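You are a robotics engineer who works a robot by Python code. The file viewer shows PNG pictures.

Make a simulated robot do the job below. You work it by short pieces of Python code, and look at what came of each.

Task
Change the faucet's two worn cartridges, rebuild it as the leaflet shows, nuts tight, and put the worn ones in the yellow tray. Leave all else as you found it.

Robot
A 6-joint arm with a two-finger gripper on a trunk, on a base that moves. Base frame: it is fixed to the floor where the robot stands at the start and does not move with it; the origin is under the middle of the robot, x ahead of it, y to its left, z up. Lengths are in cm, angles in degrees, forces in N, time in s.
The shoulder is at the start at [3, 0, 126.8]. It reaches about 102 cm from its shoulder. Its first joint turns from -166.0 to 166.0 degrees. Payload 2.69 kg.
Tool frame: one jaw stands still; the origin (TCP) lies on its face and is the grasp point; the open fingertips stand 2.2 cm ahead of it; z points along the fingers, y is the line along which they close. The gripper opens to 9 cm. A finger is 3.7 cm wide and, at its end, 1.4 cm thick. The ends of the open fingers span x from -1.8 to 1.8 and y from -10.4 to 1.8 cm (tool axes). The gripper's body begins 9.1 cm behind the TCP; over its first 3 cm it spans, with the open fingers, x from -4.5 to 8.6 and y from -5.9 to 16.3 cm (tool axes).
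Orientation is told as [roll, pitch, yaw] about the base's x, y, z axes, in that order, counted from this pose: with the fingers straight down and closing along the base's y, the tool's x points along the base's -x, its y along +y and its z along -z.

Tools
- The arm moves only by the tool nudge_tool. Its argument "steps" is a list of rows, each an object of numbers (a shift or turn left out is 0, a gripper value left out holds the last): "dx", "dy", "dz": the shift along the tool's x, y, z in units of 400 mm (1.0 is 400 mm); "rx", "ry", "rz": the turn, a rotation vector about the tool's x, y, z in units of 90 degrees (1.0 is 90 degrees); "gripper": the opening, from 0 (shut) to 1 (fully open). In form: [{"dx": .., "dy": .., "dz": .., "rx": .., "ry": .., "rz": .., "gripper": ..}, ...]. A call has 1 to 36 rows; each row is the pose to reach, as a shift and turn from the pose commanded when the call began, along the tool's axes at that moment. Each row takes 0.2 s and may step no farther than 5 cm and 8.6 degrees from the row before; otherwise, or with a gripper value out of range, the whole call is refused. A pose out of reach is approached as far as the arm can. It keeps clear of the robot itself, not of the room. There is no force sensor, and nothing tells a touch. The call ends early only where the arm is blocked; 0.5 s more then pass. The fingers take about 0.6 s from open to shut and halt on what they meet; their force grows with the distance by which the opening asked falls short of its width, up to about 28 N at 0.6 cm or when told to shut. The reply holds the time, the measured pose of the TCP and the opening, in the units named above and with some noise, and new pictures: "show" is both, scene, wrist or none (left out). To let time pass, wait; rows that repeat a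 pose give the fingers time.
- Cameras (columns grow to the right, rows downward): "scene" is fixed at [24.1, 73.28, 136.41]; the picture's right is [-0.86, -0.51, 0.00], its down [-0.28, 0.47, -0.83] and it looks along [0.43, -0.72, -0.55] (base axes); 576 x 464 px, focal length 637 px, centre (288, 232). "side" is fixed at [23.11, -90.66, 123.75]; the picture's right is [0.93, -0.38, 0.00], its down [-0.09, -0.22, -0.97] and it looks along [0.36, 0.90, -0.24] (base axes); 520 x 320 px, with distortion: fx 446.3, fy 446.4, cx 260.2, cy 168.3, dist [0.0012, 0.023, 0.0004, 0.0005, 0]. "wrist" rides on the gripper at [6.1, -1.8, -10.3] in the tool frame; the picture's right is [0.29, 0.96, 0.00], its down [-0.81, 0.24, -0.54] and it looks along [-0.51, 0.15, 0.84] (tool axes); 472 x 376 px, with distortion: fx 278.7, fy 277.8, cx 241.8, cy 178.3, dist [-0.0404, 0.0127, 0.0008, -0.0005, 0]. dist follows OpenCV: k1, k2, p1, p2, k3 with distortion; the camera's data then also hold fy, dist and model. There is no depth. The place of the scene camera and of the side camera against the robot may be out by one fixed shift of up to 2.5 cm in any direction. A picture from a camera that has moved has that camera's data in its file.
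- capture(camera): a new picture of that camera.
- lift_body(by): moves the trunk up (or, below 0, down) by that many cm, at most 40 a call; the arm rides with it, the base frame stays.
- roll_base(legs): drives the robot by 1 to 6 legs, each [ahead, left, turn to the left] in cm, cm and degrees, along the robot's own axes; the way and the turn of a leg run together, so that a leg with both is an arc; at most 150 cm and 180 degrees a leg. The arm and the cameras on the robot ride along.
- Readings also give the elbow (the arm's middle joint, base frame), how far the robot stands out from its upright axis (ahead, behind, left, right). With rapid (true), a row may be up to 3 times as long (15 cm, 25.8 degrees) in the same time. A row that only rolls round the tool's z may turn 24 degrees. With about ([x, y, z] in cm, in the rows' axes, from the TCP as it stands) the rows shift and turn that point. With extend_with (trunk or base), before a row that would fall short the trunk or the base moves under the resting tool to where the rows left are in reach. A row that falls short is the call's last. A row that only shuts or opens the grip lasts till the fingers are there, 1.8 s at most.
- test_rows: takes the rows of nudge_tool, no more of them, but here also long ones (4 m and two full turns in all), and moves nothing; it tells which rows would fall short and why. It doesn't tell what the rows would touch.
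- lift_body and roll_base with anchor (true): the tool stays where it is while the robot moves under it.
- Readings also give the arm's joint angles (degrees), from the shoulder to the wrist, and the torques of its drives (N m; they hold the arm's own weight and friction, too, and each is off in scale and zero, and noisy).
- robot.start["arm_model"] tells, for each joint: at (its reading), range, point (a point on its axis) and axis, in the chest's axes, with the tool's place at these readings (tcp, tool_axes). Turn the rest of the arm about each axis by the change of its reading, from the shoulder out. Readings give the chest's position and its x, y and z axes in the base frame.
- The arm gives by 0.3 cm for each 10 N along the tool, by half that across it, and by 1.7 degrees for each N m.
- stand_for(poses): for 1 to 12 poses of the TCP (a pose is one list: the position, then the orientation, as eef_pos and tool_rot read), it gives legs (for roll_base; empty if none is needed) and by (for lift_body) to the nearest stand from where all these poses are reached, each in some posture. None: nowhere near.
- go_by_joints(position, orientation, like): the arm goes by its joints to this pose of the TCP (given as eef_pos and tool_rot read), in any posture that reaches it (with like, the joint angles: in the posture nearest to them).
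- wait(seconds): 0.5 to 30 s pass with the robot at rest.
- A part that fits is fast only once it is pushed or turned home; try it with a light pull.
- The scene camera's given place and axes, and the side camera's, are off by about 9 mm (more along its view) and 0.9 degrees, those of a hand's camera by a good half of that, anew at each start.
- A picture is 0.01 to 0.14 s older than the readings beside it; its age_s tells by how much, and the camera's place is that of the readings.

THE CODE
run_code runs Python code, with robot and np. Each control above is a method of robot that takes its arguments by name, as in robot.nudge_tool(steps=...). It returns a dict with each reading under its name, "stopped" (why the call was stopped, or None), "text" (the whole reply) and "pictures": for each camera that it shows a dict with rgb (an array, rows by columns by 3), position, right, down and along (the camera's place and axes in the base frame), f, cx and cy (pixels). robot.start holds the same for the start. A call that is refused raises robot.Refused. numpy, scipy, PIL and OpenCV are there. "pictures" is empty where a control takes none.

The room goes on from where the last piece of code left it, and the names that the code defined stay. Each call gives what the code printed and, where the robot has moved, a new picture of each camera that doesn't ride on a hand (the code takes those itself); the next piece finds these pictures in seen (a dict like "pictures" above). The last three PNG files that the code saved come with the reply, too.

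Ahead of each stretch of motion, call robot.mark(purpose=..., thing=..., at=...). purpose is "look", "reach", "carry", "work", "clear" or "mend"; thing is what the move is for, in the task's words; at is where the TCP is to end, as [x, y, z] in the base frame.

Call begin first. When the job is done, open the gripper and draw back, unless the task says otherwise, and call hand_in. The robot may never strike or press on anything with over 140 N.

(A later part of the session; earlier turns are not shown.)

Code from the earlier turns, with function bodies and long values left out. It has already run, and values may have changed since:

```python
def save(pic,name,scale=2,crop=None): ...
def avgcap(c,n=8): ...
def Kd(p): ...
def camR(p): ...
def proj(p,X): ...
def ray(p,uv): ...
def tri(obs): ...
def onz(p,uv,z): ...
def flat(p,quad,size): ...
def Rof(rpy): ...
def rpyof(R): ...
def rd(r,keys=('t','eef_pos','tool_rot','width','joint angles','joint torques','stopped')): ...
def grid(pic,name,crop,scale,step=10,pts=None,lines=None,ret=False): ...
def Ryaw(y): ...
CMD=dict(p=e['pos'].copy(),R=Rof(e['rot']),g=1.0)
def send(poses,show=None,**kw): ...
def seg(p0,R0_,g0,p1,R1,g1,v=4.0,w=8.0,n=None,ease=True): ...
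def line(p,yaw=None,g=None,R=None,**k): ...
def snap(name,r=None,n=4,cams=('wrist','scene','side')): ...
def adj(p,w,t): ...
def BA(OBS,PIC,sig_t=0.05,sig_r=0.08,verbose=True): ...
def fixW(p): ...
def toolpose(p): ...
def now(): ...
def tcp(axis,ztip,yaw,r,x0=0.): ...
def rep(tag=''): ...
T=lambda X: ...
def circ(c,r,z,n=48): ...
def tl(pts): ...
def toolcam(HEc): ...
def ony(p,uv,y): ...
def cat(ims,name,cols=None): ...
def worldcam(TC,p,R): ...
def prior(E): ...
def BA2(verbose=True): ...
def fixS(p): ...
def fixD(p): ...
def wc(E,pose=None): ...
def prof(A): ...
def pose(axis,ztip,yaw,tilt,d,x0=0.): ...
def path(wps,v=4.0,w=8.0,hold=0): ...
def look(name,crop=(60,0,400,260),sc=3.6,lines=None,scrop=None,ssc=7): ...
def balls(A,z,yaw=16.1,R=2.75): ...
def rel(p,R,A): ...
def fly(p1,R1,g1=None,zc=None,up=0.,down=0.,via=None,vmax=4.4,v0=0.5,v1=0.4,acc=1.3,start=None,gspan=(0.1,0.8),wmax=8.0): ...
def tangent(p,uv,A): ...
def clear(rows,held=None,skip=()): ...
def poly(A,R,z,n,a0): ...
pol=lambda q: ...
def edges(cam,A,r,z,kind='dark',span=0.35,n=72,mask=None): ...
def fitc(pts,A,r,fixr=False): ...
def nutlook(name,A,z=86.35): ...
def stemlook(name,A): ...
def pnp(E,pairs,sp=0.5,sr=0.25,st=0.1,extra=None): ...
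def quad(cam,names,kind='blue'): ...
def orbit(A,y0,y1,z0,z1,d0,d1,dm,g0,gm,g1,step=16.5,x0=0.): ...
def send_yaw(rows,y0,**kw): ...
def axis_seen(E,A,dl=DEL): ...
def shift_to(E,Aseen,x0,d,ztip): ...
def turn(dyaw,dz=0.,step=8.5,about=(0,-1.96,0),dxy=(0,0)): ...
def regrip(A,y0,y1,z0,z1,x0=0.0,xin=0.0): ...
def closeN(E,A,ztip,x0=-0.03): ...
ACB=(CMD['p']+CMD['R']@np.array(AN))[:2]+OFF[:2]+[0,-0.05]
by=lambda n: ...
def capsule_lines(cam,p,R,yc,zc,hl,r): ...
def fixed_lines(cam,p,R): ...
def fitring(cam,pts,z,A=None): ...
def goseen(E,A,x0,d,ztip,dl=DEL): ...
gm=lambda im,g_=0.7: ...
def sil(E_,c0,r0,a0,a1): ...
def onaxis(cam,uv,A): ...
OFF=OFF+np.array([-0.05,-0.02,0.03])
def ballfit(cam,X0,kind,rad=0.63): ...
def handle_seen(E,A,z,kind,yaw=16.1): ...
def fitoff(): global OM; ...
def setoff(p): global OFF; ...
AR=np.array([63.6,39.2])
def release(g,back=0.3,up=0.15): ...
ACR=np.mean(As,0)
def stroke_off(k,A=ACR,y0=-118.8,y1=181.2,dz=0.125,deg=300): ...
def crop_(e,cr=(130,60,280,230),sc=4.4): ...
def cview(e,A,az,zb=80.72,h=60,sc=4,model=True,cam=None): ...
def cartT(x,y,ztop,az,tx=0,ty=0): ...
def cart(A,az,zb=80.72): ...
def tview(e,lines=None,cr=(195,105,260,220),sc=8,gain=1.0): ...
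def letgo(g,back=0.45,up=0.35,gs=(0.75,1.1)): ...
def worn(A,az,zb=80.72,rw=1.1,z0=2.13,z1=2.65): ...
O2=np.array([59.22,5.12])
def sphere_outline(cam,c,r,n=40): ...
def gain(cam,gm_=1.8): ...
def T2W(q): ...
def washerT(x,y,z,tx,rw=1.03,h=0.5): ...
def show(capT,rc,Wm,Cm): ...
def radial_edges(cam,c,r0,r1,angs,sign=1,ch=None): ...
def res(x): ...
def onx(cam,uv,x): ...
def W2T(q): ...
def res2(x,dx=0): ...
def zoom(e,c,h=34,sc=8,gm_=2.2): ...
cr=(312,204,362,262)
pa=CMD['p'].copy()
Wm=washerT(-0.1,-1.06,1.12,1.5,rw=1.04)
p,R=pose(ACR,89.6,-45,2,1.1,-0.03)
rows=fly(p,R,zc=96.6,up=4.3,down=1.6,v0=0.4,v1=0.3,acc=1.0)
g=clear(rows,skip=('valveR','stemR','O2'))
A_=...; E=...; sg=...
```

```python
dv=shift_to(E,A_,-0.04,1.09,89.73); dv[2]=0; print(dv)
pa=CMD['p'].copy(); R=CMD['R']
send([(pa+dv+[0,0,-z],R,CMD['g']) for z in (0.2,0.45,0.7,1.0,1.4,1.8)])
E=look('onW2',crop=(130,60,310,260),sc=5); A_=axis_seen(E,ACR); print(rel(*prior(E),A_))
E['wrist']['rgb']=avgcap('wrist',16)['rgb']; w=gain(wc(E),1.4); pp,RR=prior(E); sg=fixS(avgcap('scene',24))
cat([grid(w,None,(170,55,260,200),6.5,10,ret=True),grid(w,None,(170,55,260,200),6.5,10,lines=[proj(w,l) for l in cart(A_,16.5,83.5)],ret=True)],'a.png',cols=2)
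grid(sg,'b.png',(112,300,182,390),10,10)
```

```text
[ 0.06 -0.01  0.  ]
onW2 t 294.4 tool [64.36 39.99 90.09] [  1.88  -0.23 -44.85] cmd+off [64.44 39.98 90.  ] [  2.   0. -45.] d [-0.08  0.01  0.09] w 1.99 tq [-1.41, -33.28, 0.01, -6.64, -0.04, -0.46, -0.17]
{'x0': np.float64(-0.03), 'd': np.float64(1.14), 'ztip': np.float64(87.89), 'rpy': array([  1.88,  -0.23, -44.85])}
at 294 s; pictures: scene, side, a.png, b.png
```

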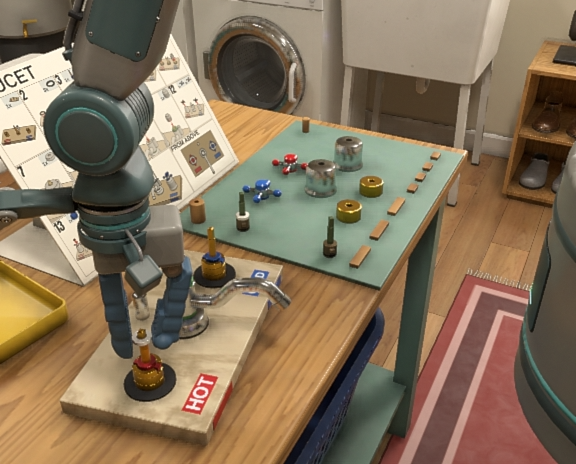

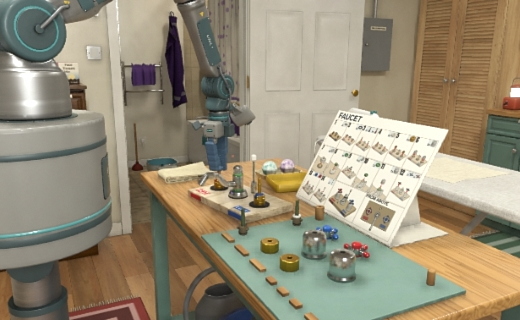

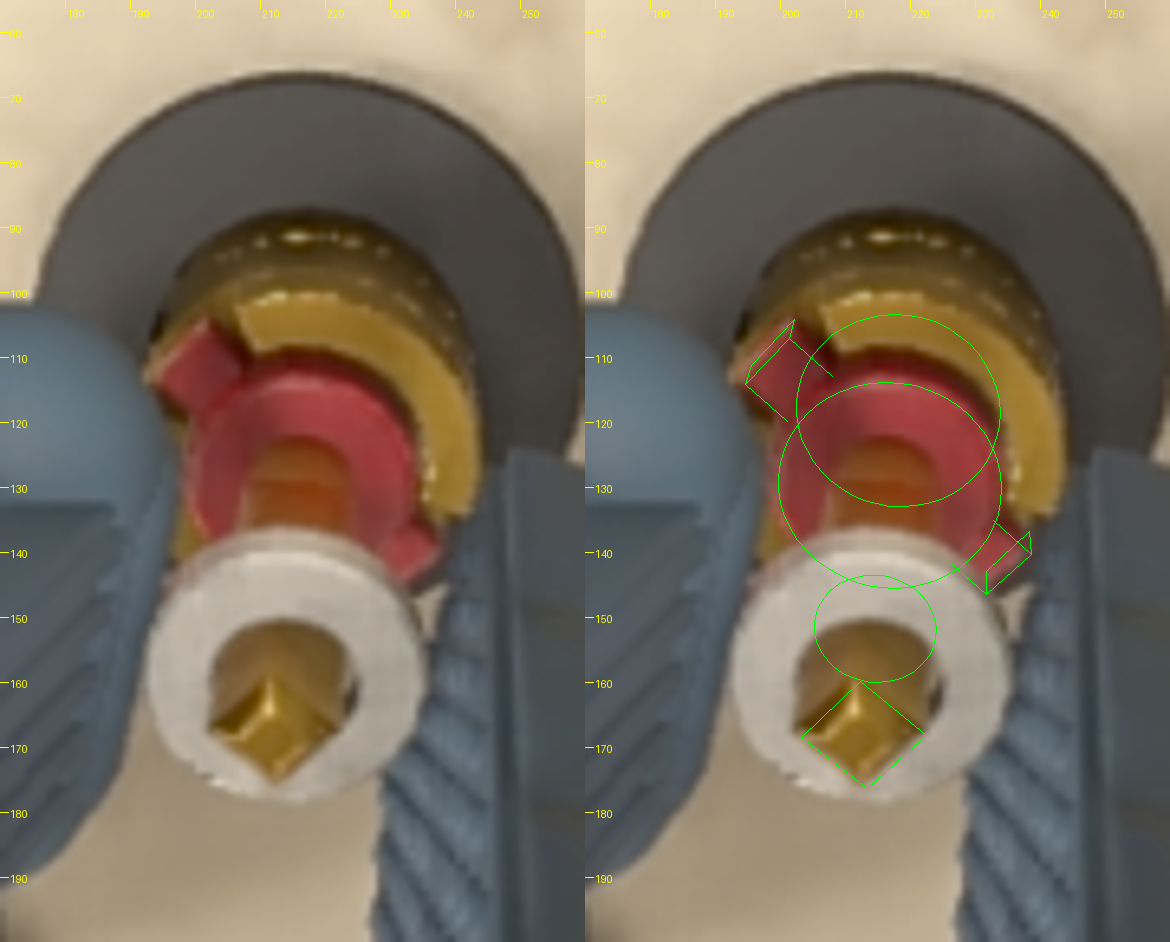

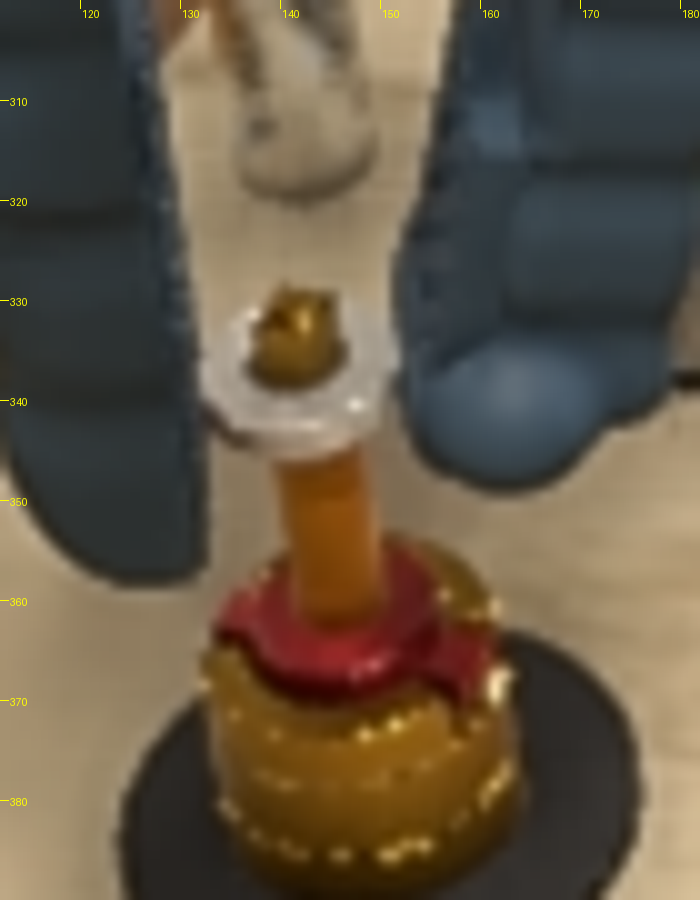

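```python
pa=CMD['p'].copy(); R=CMD['R']; dv=Ryaw(-45)@np.array([0,-0.03,0]); g_=CMD['g']
rows=[(pa+dv+[0,0,-z],R,g_) for z in (0.2,0.45,0.8,1.3,1.8,2.2,2.42)]
pb=rows[-1][0]; y=Ryaw(-45)[:,1]
send(rows+[(pb,R,2.25/9),(pb+y*0.12,R,2.6/9)])
E=look('W2placed',crop=(130,60,310,260),sc=5); A_=axis_seen(E,ACR); print(rel(*prior(E),A_))
E['wrist']['rgb']=avgcap('wrist',16)['rgb']; w=gain(wc(E),1.4); pp,RR=prior(E); sg=gain(fixS(avgcap('scene',24)),1.4)
cat([grid(w,None,(170,70,260,215),6.5,10,ret=True),grid(w,None,(170,70,260,215),6.5,10,lines=[proj(w,l) for l in worn(A_,16.5,83.5,rw=1.04)],ret=True)],'a.png',cols=2)
cat([grid(sg,None,(112,310,182,390),9,10,ret=True),grid(sg,None,(112,310,182,390),9,10,lines=[proj(sg,l) for l in worn(AR,16.5,83.5,rw=1.04)[-2:]],ret=True)],'b.png',cols=2)
```

```text
W2placed t 296.4 tool [64.38 39.97 87.58] [  1.74  -0.31 -44.89] cmd+off [64.51 40.05 87.58] [  2.   0. -45.] d [-0.12 -0.07 -0.  ] w 2.61 tq [-0.65, -34.3, -0.23, -5.72, -0.09, -0.37, -0.14]
{'x0': np.float64(-0.02), 'd': np.float64(1.1), 'ztip': np.float64(85.38), 'rpy': array([  1.74,  -0.31, -44.89])}
at 296 s; pictures: scene, side, a.png, b.png
```

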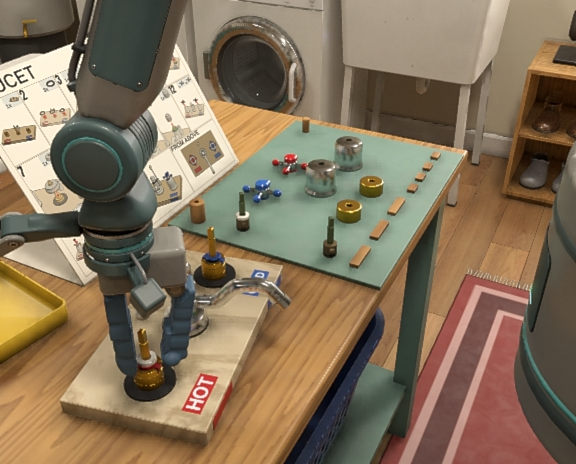

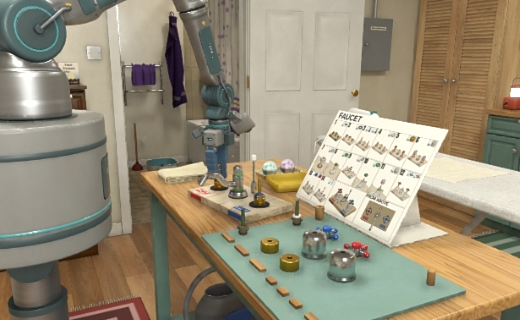

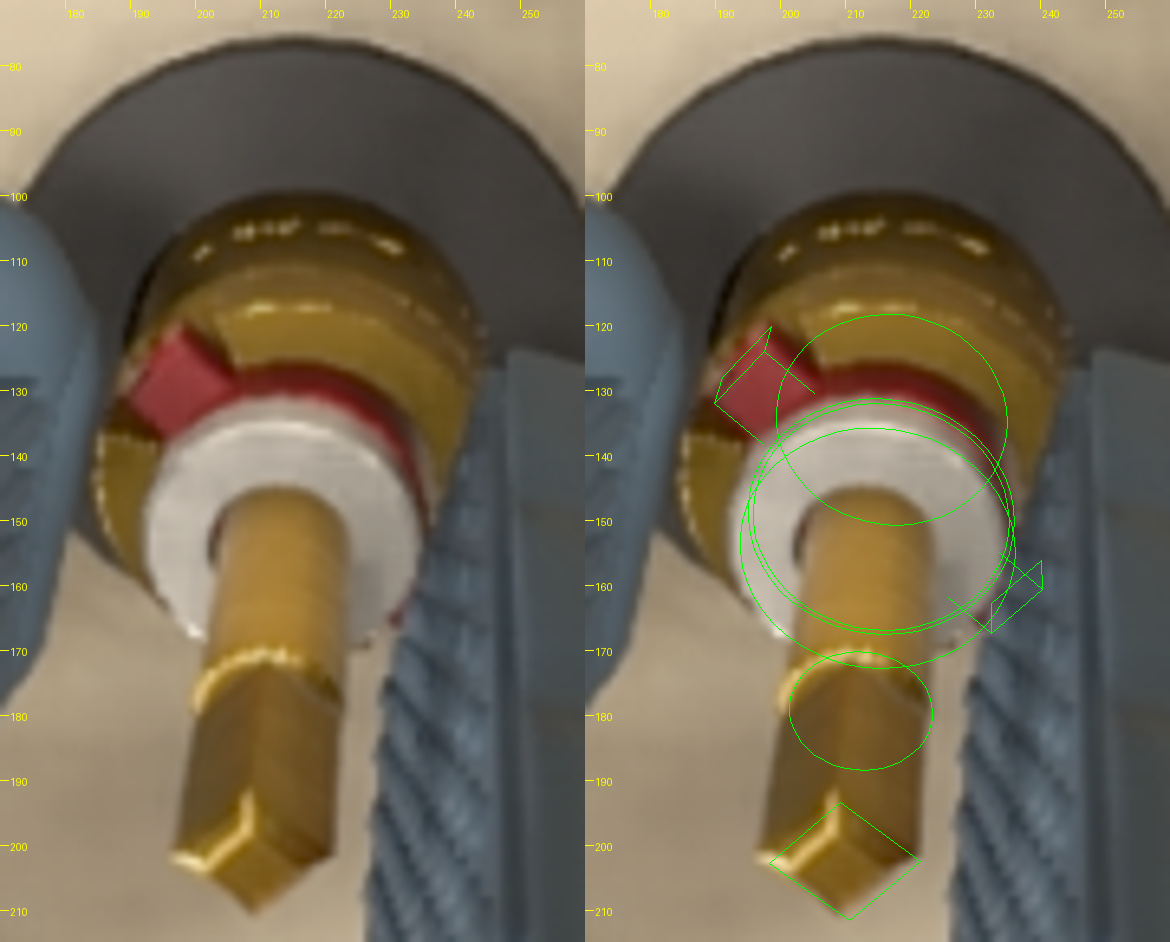

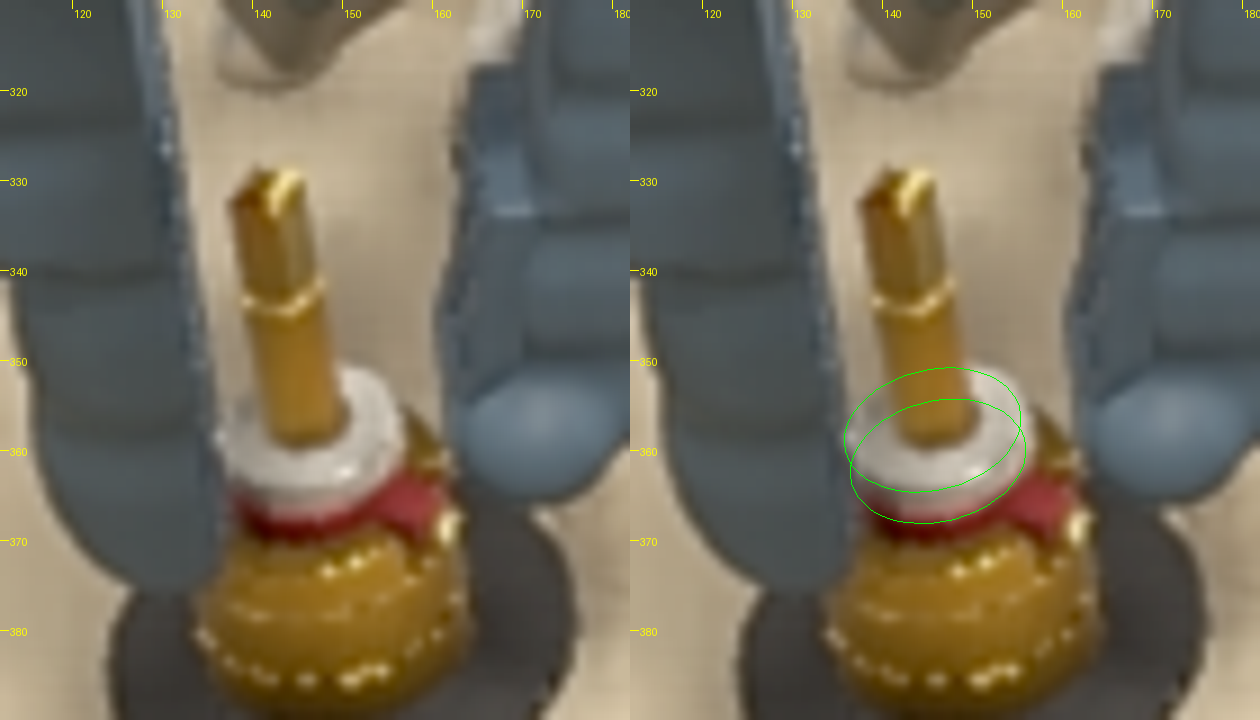

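```python
pa=CMD['p'].copy(); R=CMD['R']; y=Ryaw(-45)[:,1]
rows=[(pa+y*0.3+[0,0,0.3],R,2.9/9)]
O1=np.array([74.17,5.93]); setoff(O1); p,R=pose(O1,82.2,-45,2,1.5,0.0)
rows+=fly(p,R,g1=3.0,zc=97.2,up=4.6,down=5.6,start=rows[-1],v0=0.5,v1=0.3,via=[(66,26,97.2)])
g=clear(rows,skip=('valveR','stemR','O1'))
if g>0.8:
    robot.mark(purpose='clear',thing='hot washer',at=list(map(float,rows[4][0]+OFF)))
    send(rows[:1]) if False else None
    robot.mark(purpose='reach',thing='cold washer',at=list(map(float,p)))
    send(rows)
    E=look('preW1',crop=(130,60,310,260),sc=5); print(rel(*prior(E),O1))
    pp,RR=prior(E); E['wrist']['rgb']=avgcap('wrist',24)['rgb']; w=gain(wc(E)); sg=gain(fixS(avgcap('scene',32)))
    cat([tview(by('preW2c'),cartT(-0.04,-1.13,-2.95,-1,tx=-2)+washerT(-0.04,-1.17,1.12,2,rw=1.04),cr=(170,110,250,230),sc=8,gain=1.8),tview(E,cartT(0,-1.45,-2.9,-5,tx=-2)+washerT(0,-1.49,1.17,2,rw=1.04),cr=(170,110,250,230),sc=8,gain=1.8)],'a.png',cols=2)
    cat([grid(gain(fixS(by('preW2c')['scene'])),None,(312,204,362,262),14,10,ret=True),grid(sg,None,(224,180,274,238),14,10,ret=True)],'b.png',cols=2)
```

```text
rows 20 gaps {'knob': 2.9, 'post1': 2.7}
preW1 t 300.9 tool [75.06  6.87 84.4 ] [  1.95  -0.11 -44.91] cmd+off [75.18  6.94 84.4 ] [  2.   0. -45.] d [-0.11 -0.07 -0.  ] w 2.92 tq [-0.71, -35.99, -0.52, -6.04, 0.04, -0.4, -0.24]
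{'x0': np.float64(-0.03), 'd': np.float64(1.37), 'ztip': np.float64(82.2), 'rpy': array([  1.95,  -0.11, -44.91])}
at 301 s; pictures: scene, side, a.png, b.png
```

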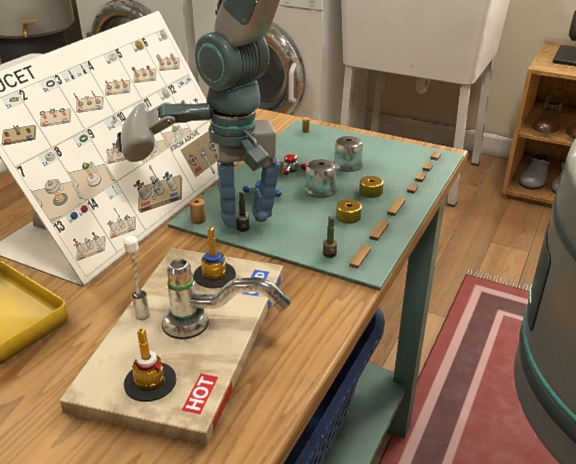

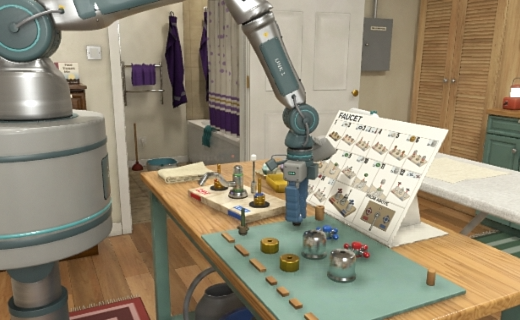

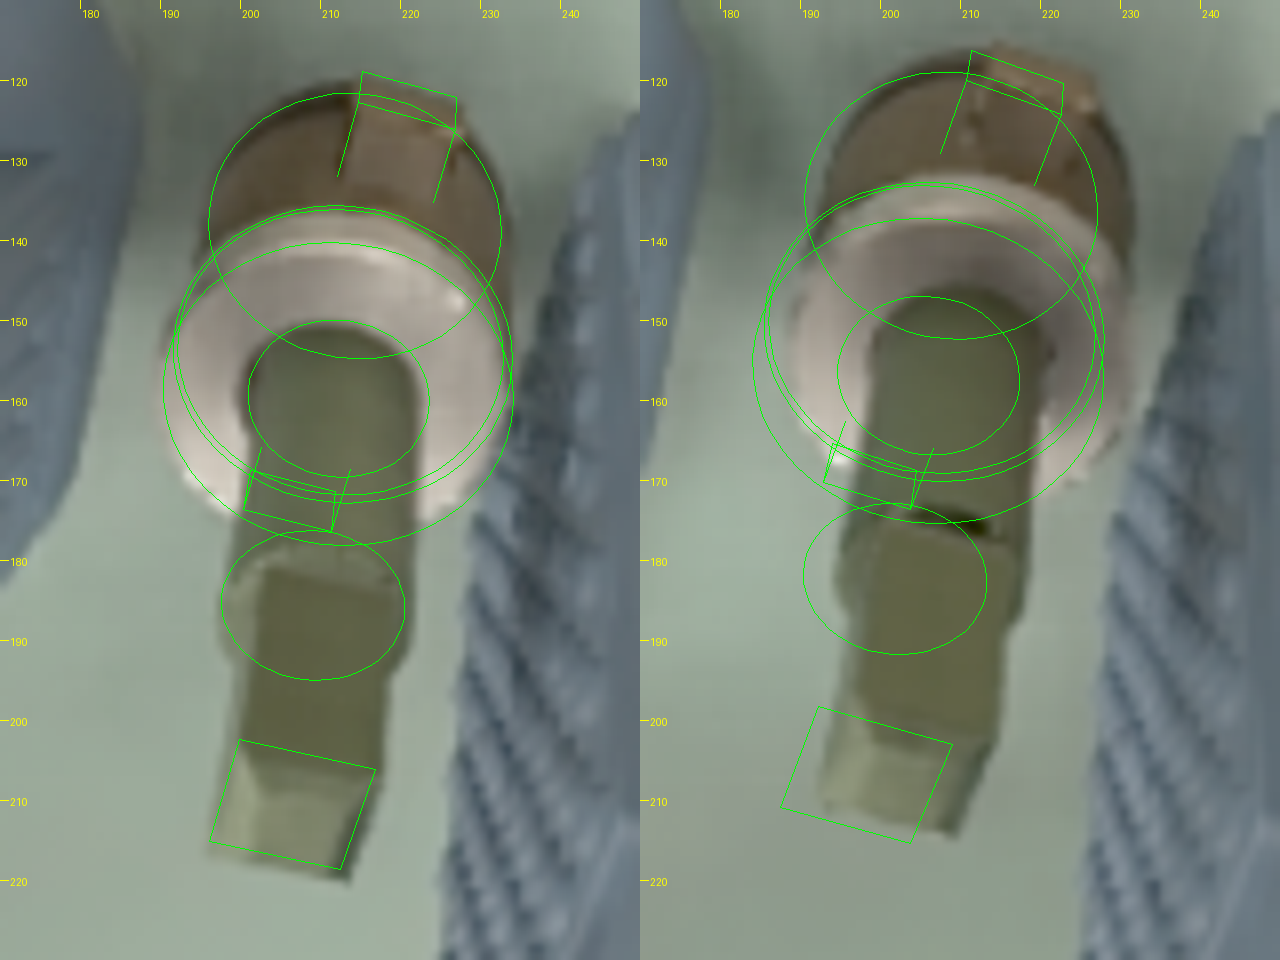

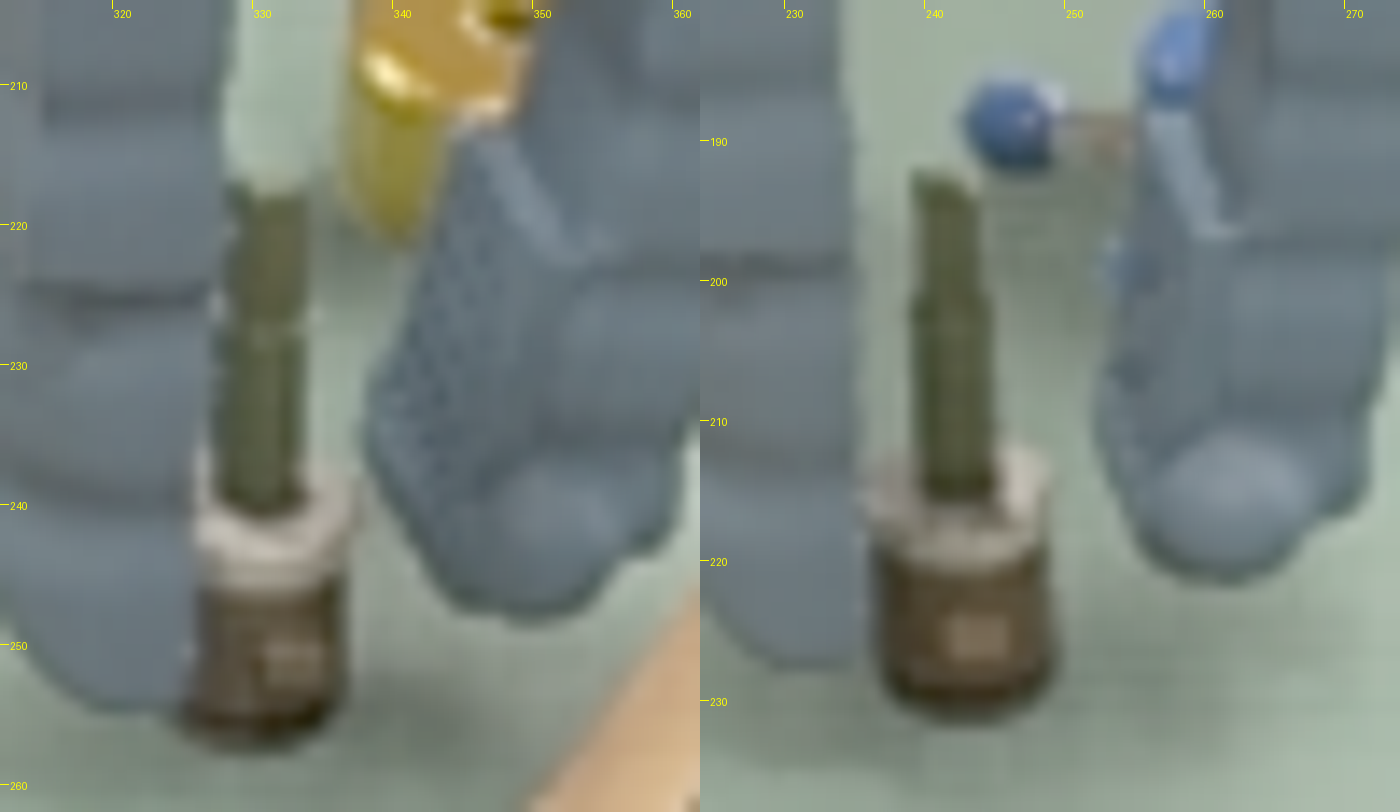

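```python
def sview(e,sgc,x,y,ztop,az,wv,cr):
    p_,R_=prior(e); f=lambda q:p_+np.atleast_2d(q)@R_.T
    Ls=[proj(sgc,f(l)) for l in cartT(x,y,ztop,az,tx=-2)[:4]+washerT(x,y-0.04,ztop+4.12,2,rw=1.04)]
    Ls+=[sphere_outline(sgc,f([xx,-(wv+1.2),0.8+(wv-2)*0.1])[0],1.0) for xx in (1.2,-1.2)]+[proj(sgc,f(np.array([(1.5,0,-1),(1.5,0,2.2),(-1.5,0,2.2)])))]
    return grid(sgc,None,cr,14,10,lines=Ls,ret=True)
cat([sview(by('preW2c'),gain(fixS(by('preW2c')['scene'])),-0.04,-1.13,-3.03,-1,2.51,(312,204,362,262)),sview(E,sg,0.13,-1.27,-2.95,-5,2.92,(224,180,274,238))],'a.png',cols=2)
zz=[robot.capture(camera='side').get('eef_pos') for _ in range(3)]; print(zz)
```

```text
[None, None, None]
at 301 s; pictures: a.png
```

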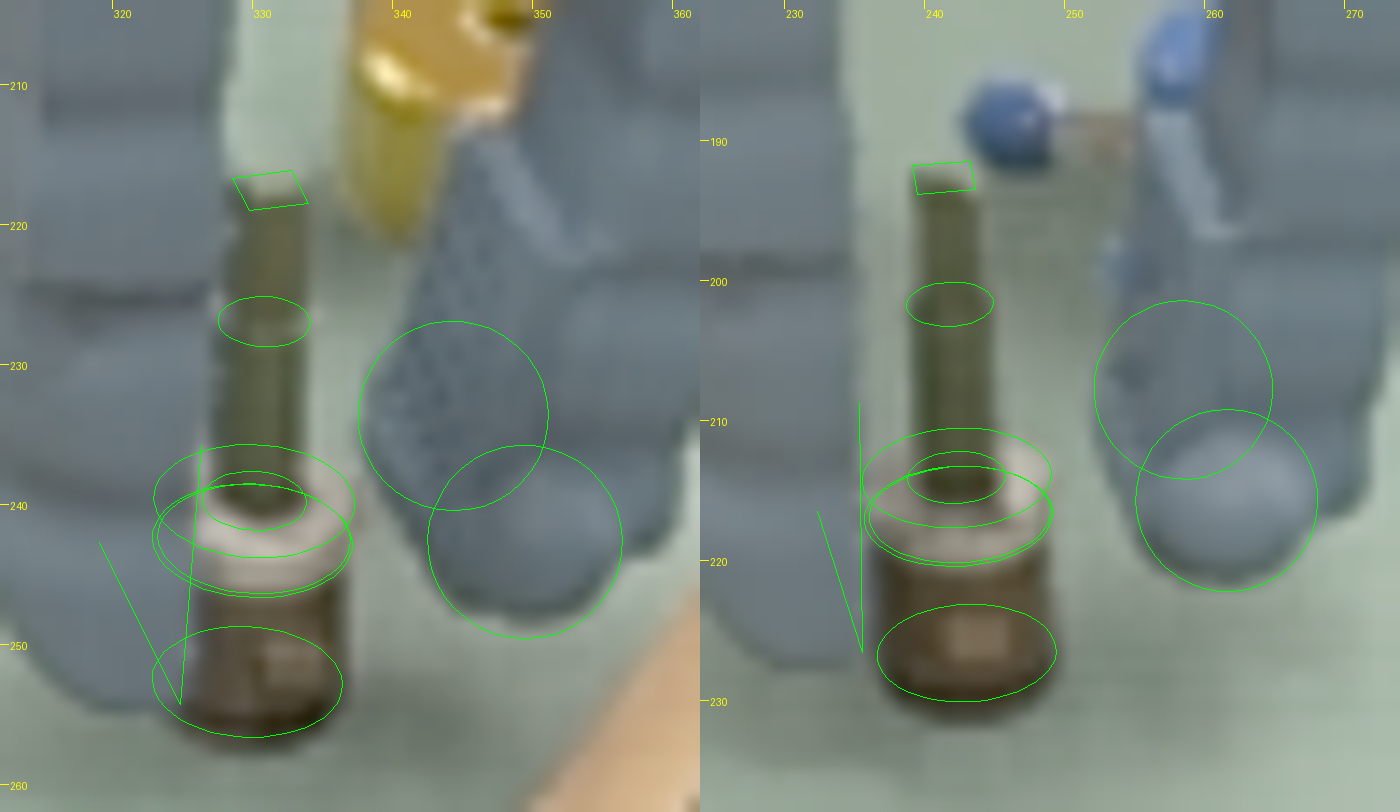

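```python
R=CMD['R']; pa=CMD['p'].copy(); dv=Ryaw(-45)@np.array([0.1,-0.22,0.03]); p1=pa+dv
send([(pa+dv*0.7,R,2.65/9),(p1,R,2.19/9),(p1,R,2.19/9),(p1,R,1.88/9),(p1,R,1.88/9)])
E=look('gripW1',crop=(130,60,310,260),sc=5); print(rel(*prior(E),O1))
pp,RR=prior(E); E['wrist']['rgb']=avgcap('wrist',24)['rgb']; sg=gain(fixS(avgcap('scene',32)))
grid(sg,'a.png',(224,180,274,238),14,10)
cat([zoom(by(n),(212,170),h=50,sc=5) for n in ('gripW2c','preW1','gripW1')],'b.png',cols=3)
```

```text
gripW1 t 303.3 tool [74.88  6.95 84.27] [  1.86  -0.01 -44.92] cmd+off [74.95  6.85 84.37] [  2.   0. -45.] d [-0.07  0.1  -0.1 ] w 2.0 tq [-0.49, -37.28, -0.62, -5.93, 0.03, -0.44, -0.23]
{'x0': np.float64(-0.22), 'd': np.float64(1.3), 'ztip': np.float64(82.07), 'rpy': array([  1.86,  -0.01, -44.92])}
at 303 s; pictures: scene, side, a.png, b.png
```

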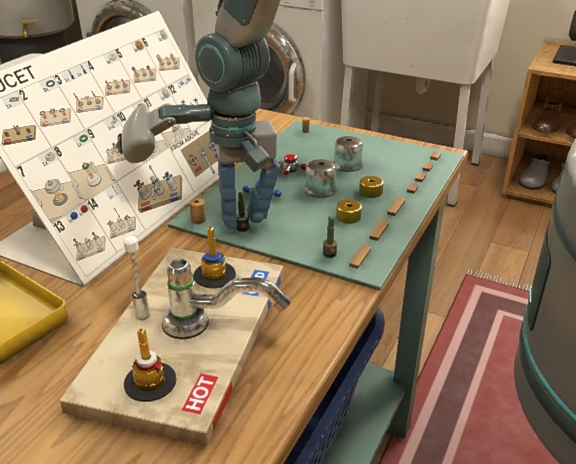

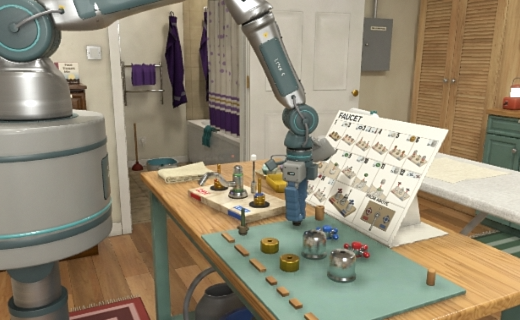

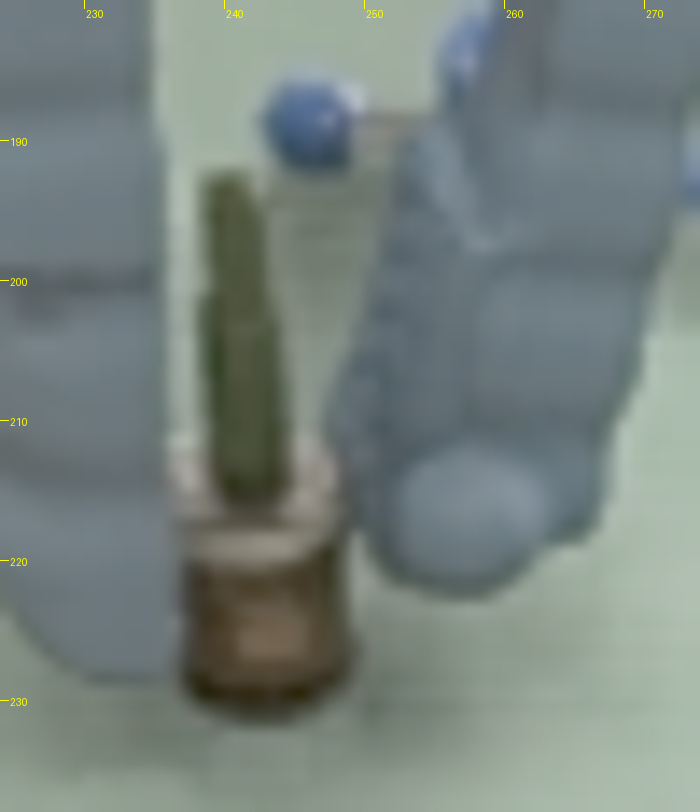

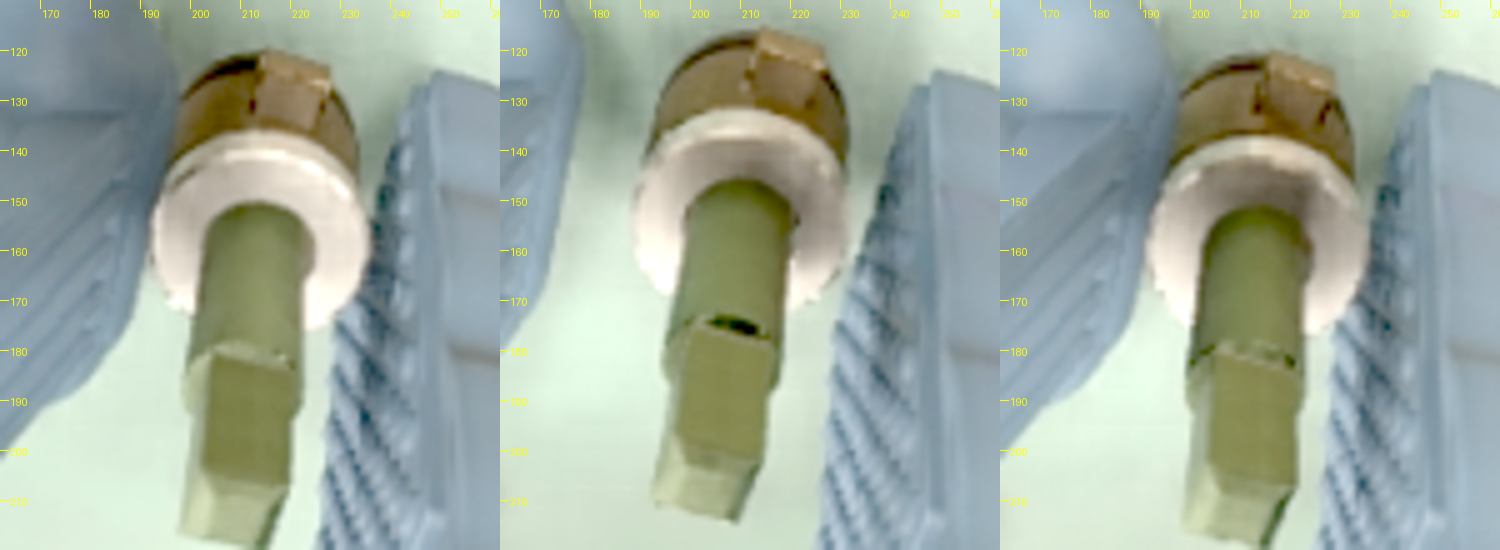

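```python
R=CMD['R']; pa=CMD['p'].copy(); dv=Ryaw(-45)@np.array([0,-0.04,0])
robot.mark(purpose='carry',thing='cold washer',at=list(map(float,pose(ACB,85.4,-45,2,1.1,0)[0])))
send([(pa+dv+[0,0,z],R,CMD['g']) for z in (0.2,0.55,1.0)])
E=look('pullW1',crop=(130,60,310,260),sc=5); print(rel(*prior(E),O1))
pp,RR=prior(E); E['wrist']['rgb']=avgcap('wrist',24)['rgb']; sg=gain(fixS(avgcap('scene',32)))
grid(sg,'a.png',(224,180,274,238),14,10)
cat([zoom(by(n),(212,170),h=50,sc=6) for n in ('pullW2c','pullW1')],'b.png',cols=2)
```

```text
pullW1 t 304.4 tool [74.78  6.92 85.26] [  1.87   0.09 -44.81] cmd+off [74.92  6.82 85.37] [  2.   0. -45.] d [-0.14  0.1  -0.11] w 2.0 tq [-0.2, -37.15, -0.24, -6.16, 0.02, -0.47, -0.21]
{'x0': np.float64(-0.27), 'd': np.float64(1.21), 'ztip': np.float64(83.06), 'rpy': array([  1.87,   0.09, -44.81])}
at 304 s; pictures: scene, side, a.png, b.png
```

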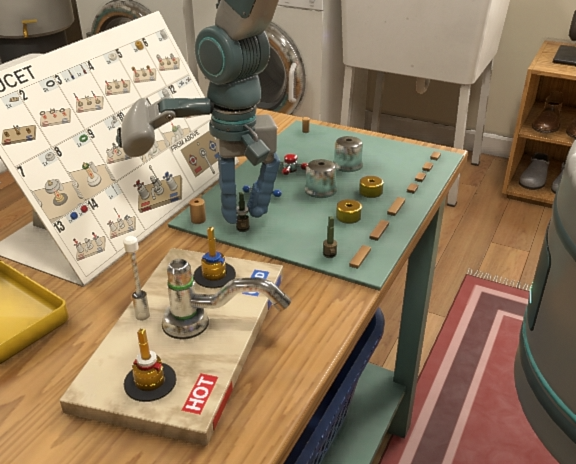

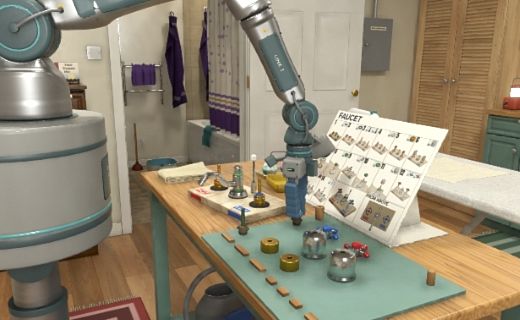

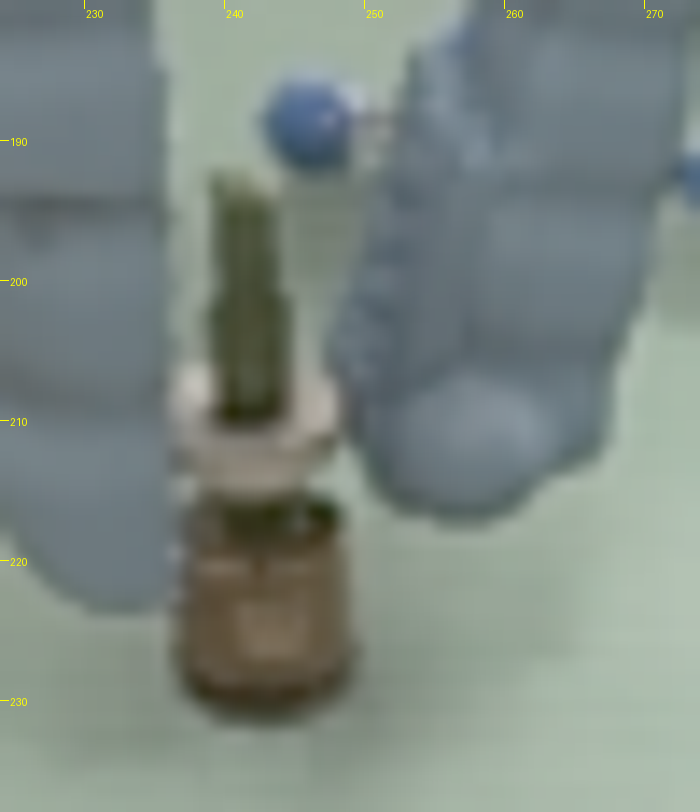

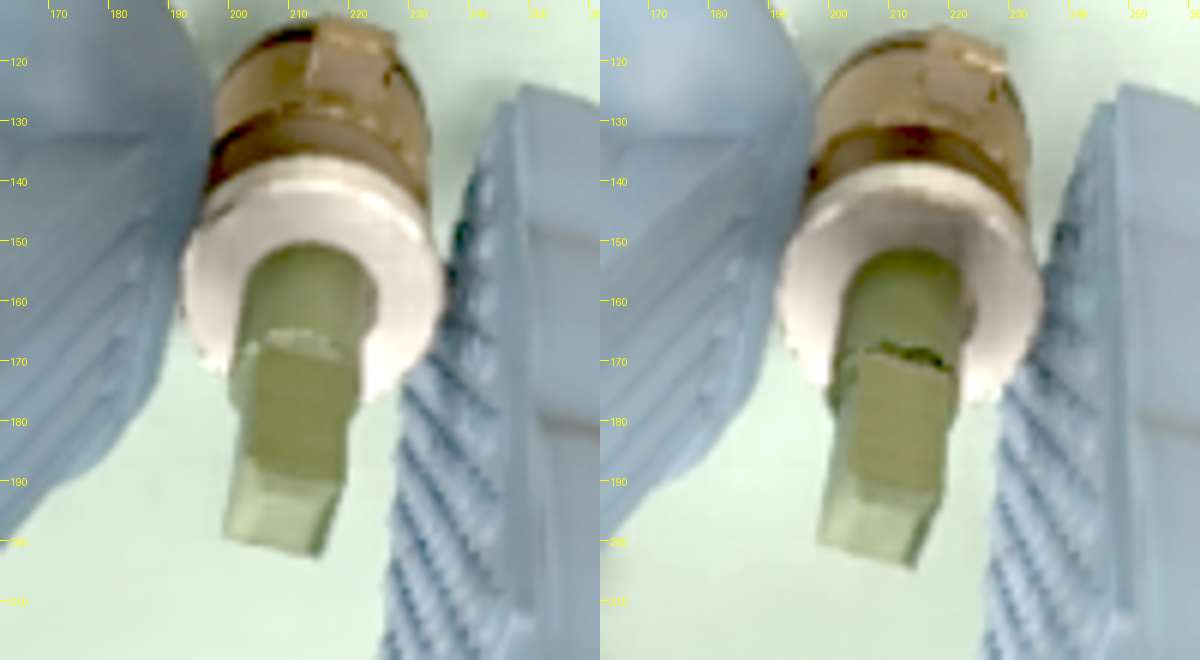

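```python
setoff(ACB); p,R=pose(ACB,89.65,-45,2,1.1,-0.09)
rows=fly(p,R,zc=93.4,up=4.3,down=0.9,v0=0.4,v1=0.3,acc=1.0)
g=clear(rows,skip=('valveC','O1'))
for r_ in rows[-6:]: print(np.round(r_[0]+OFF,2))
if g>-0.4:
    send(rows)
    E=look('aboveW1',crop=(130,60,310,260),sc=5); A_=axis_seen(E,ACB); print(rel(*prior(E),A_))
    E['wrist']['rgb']=avgcap('wrist',16)['rgb']; w=gain(wc(E),1.4); pp,RR=prior(E); sg=fixS(avgcap('scene',24))
    cat([grid(w,None,(170,55,260,200),6.5,10,ret=True),grid(w,None,(170,55,260,200),6.5,10,lines=[proj(w,l) for l in cart(A_,16.5,83.5)],ret=True)],'a.png',cols=2)
    grid(sg,'b.png',(180,205,250,285),11,10)
```

```text
rows 12 gaps {'post1': 2.9, 'stemC': -0.3}
[72.5  13.67 93.4 ]
[71.42 16.69 93.4 ]
[70.59 19.   93.38]
[70.05 20.51 92.94]
[70.03 20.57 92.24]
[70.03 20.57 91.85]
aboveW1 t 307.9 tool [70.04 20.39 91.67] [  1.82  -0.06 -44.89] cmd+off [70.03 20.57 91.85] [  2.   0. -45.] d [ 0.01 -0.19 -0.18] w 2.0 tq [-0.57, -33.27, -0.01, -5.21, -0.03, -0.47, -0.19]
{'x0': np.float64(-0.12), 'd': np.float64(1.0), 'ztip': np.float64(89.47), 'rpy': array([  1.82,  -0.06, -44.89])}
at 308 s; pictures: scene, side, a.png, b.png
```

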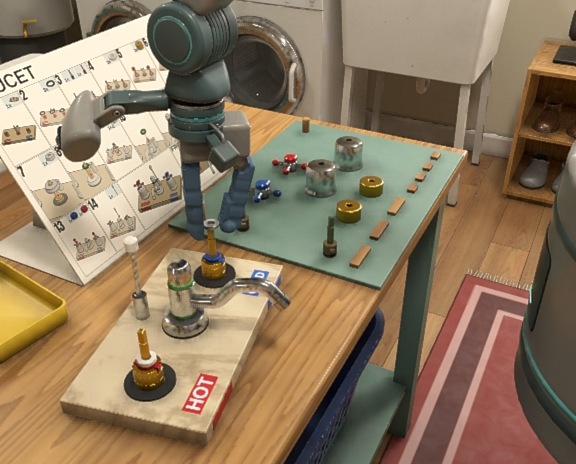

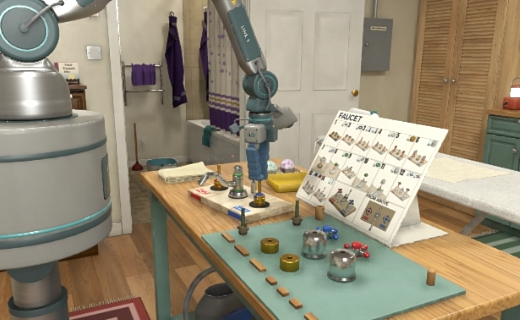

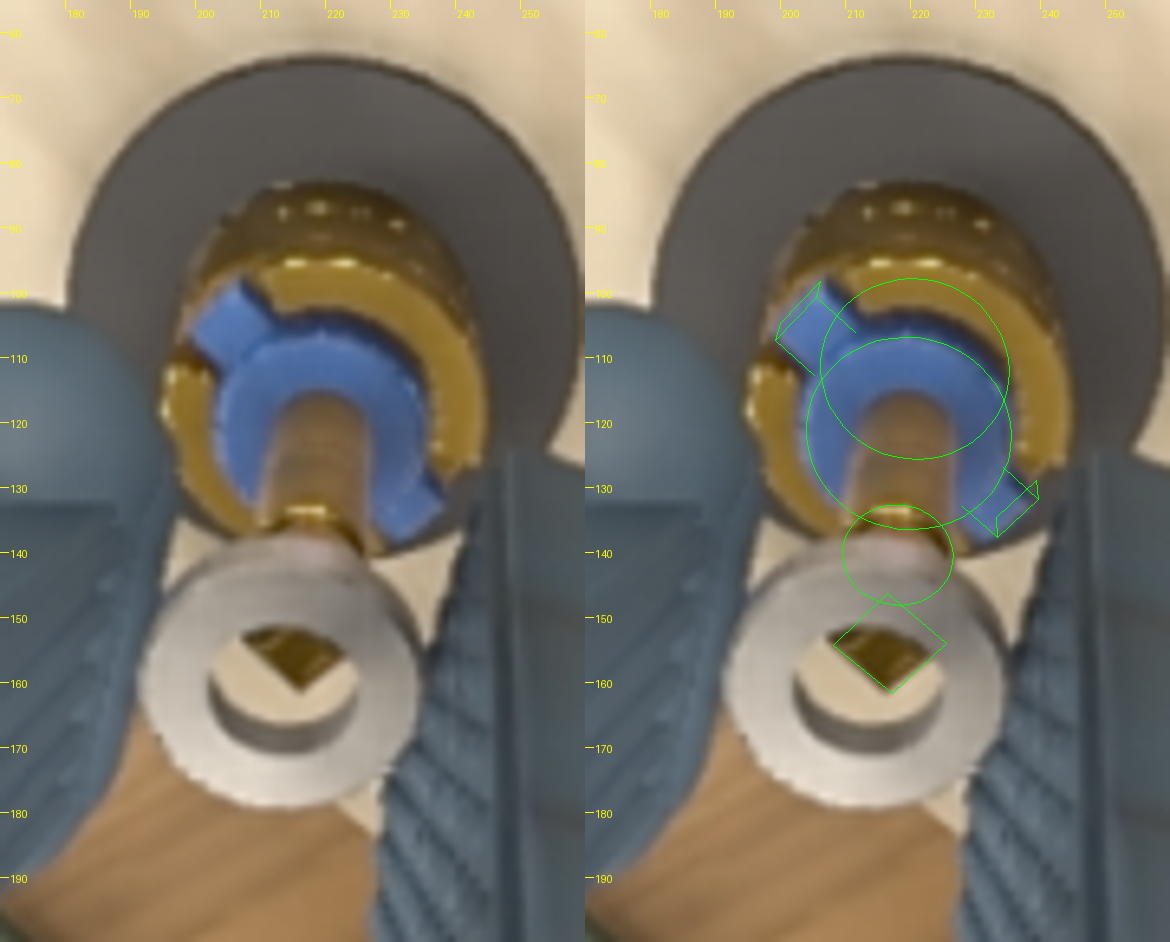

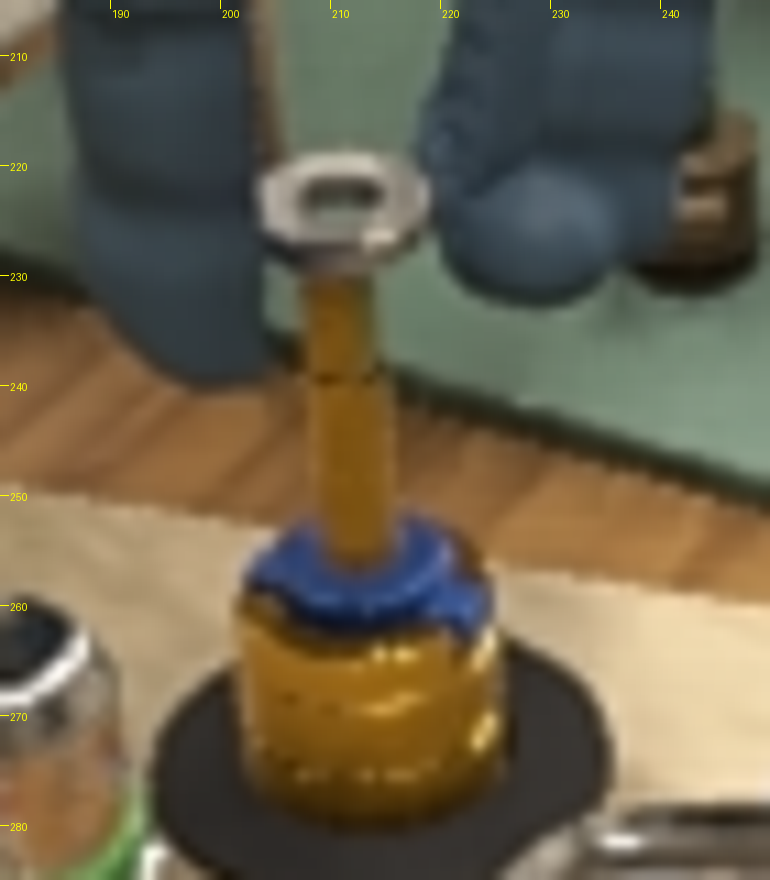

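```python
dv=shift_to(E,A_,-0.09,1.11,89.47); dv[2]=0; print(dv)
pa=CMD['p'].copy(); R=CMD['R']
send([(pa+dv+[0,0,-z],R,CMD['g']) for z in (0.05,0.2,0.45,0.75,1.15,1.6)])
E=look('onW1',crop=(130,60,310,260),sc=5); A_=axis_seen(E,ACB); print(rel(*prior(E),A_))
E['wrist']['rgb']=avgcap('wrist',16)['rgb']; w=gain(wc(E),1.4); pp,RR=prior(E); sg=fixS(avgcap('scene',24))
cat([grid(w,None,(170,55,260,200),6.5,10,ret=True),grid(w,None,(170,55,260,200),6.5,10,lines=[proj(w,l) for l in cart(A_,16.5,83.5)],ret=True)],'a.png',cols=2)
grid(sg,'b.png',(180,205,250,285),11,10)
```

```text
[0.1  0.06 0.  ]
onW1 t 309.6 tool [70.19 20.75 90.22] [  1.87   0.02 -44.86] cmd+off [70.13 20.63 90.25] [  2.   0. -45.] d [ 0.06  0.12 -0.02] w 2.0 tq [-0.81, -34.59, 0.0, -6.02, -0.02, -0.5, -0.19]
{'x0': np.float64(-0.11), 'd': np.float64(1.35), 'ztip': np.float64(88.03), 'rpy': array([  1.87,   0.02, -44.86])}
at 310 s; pictures: scene, side, a.png, b.png
```

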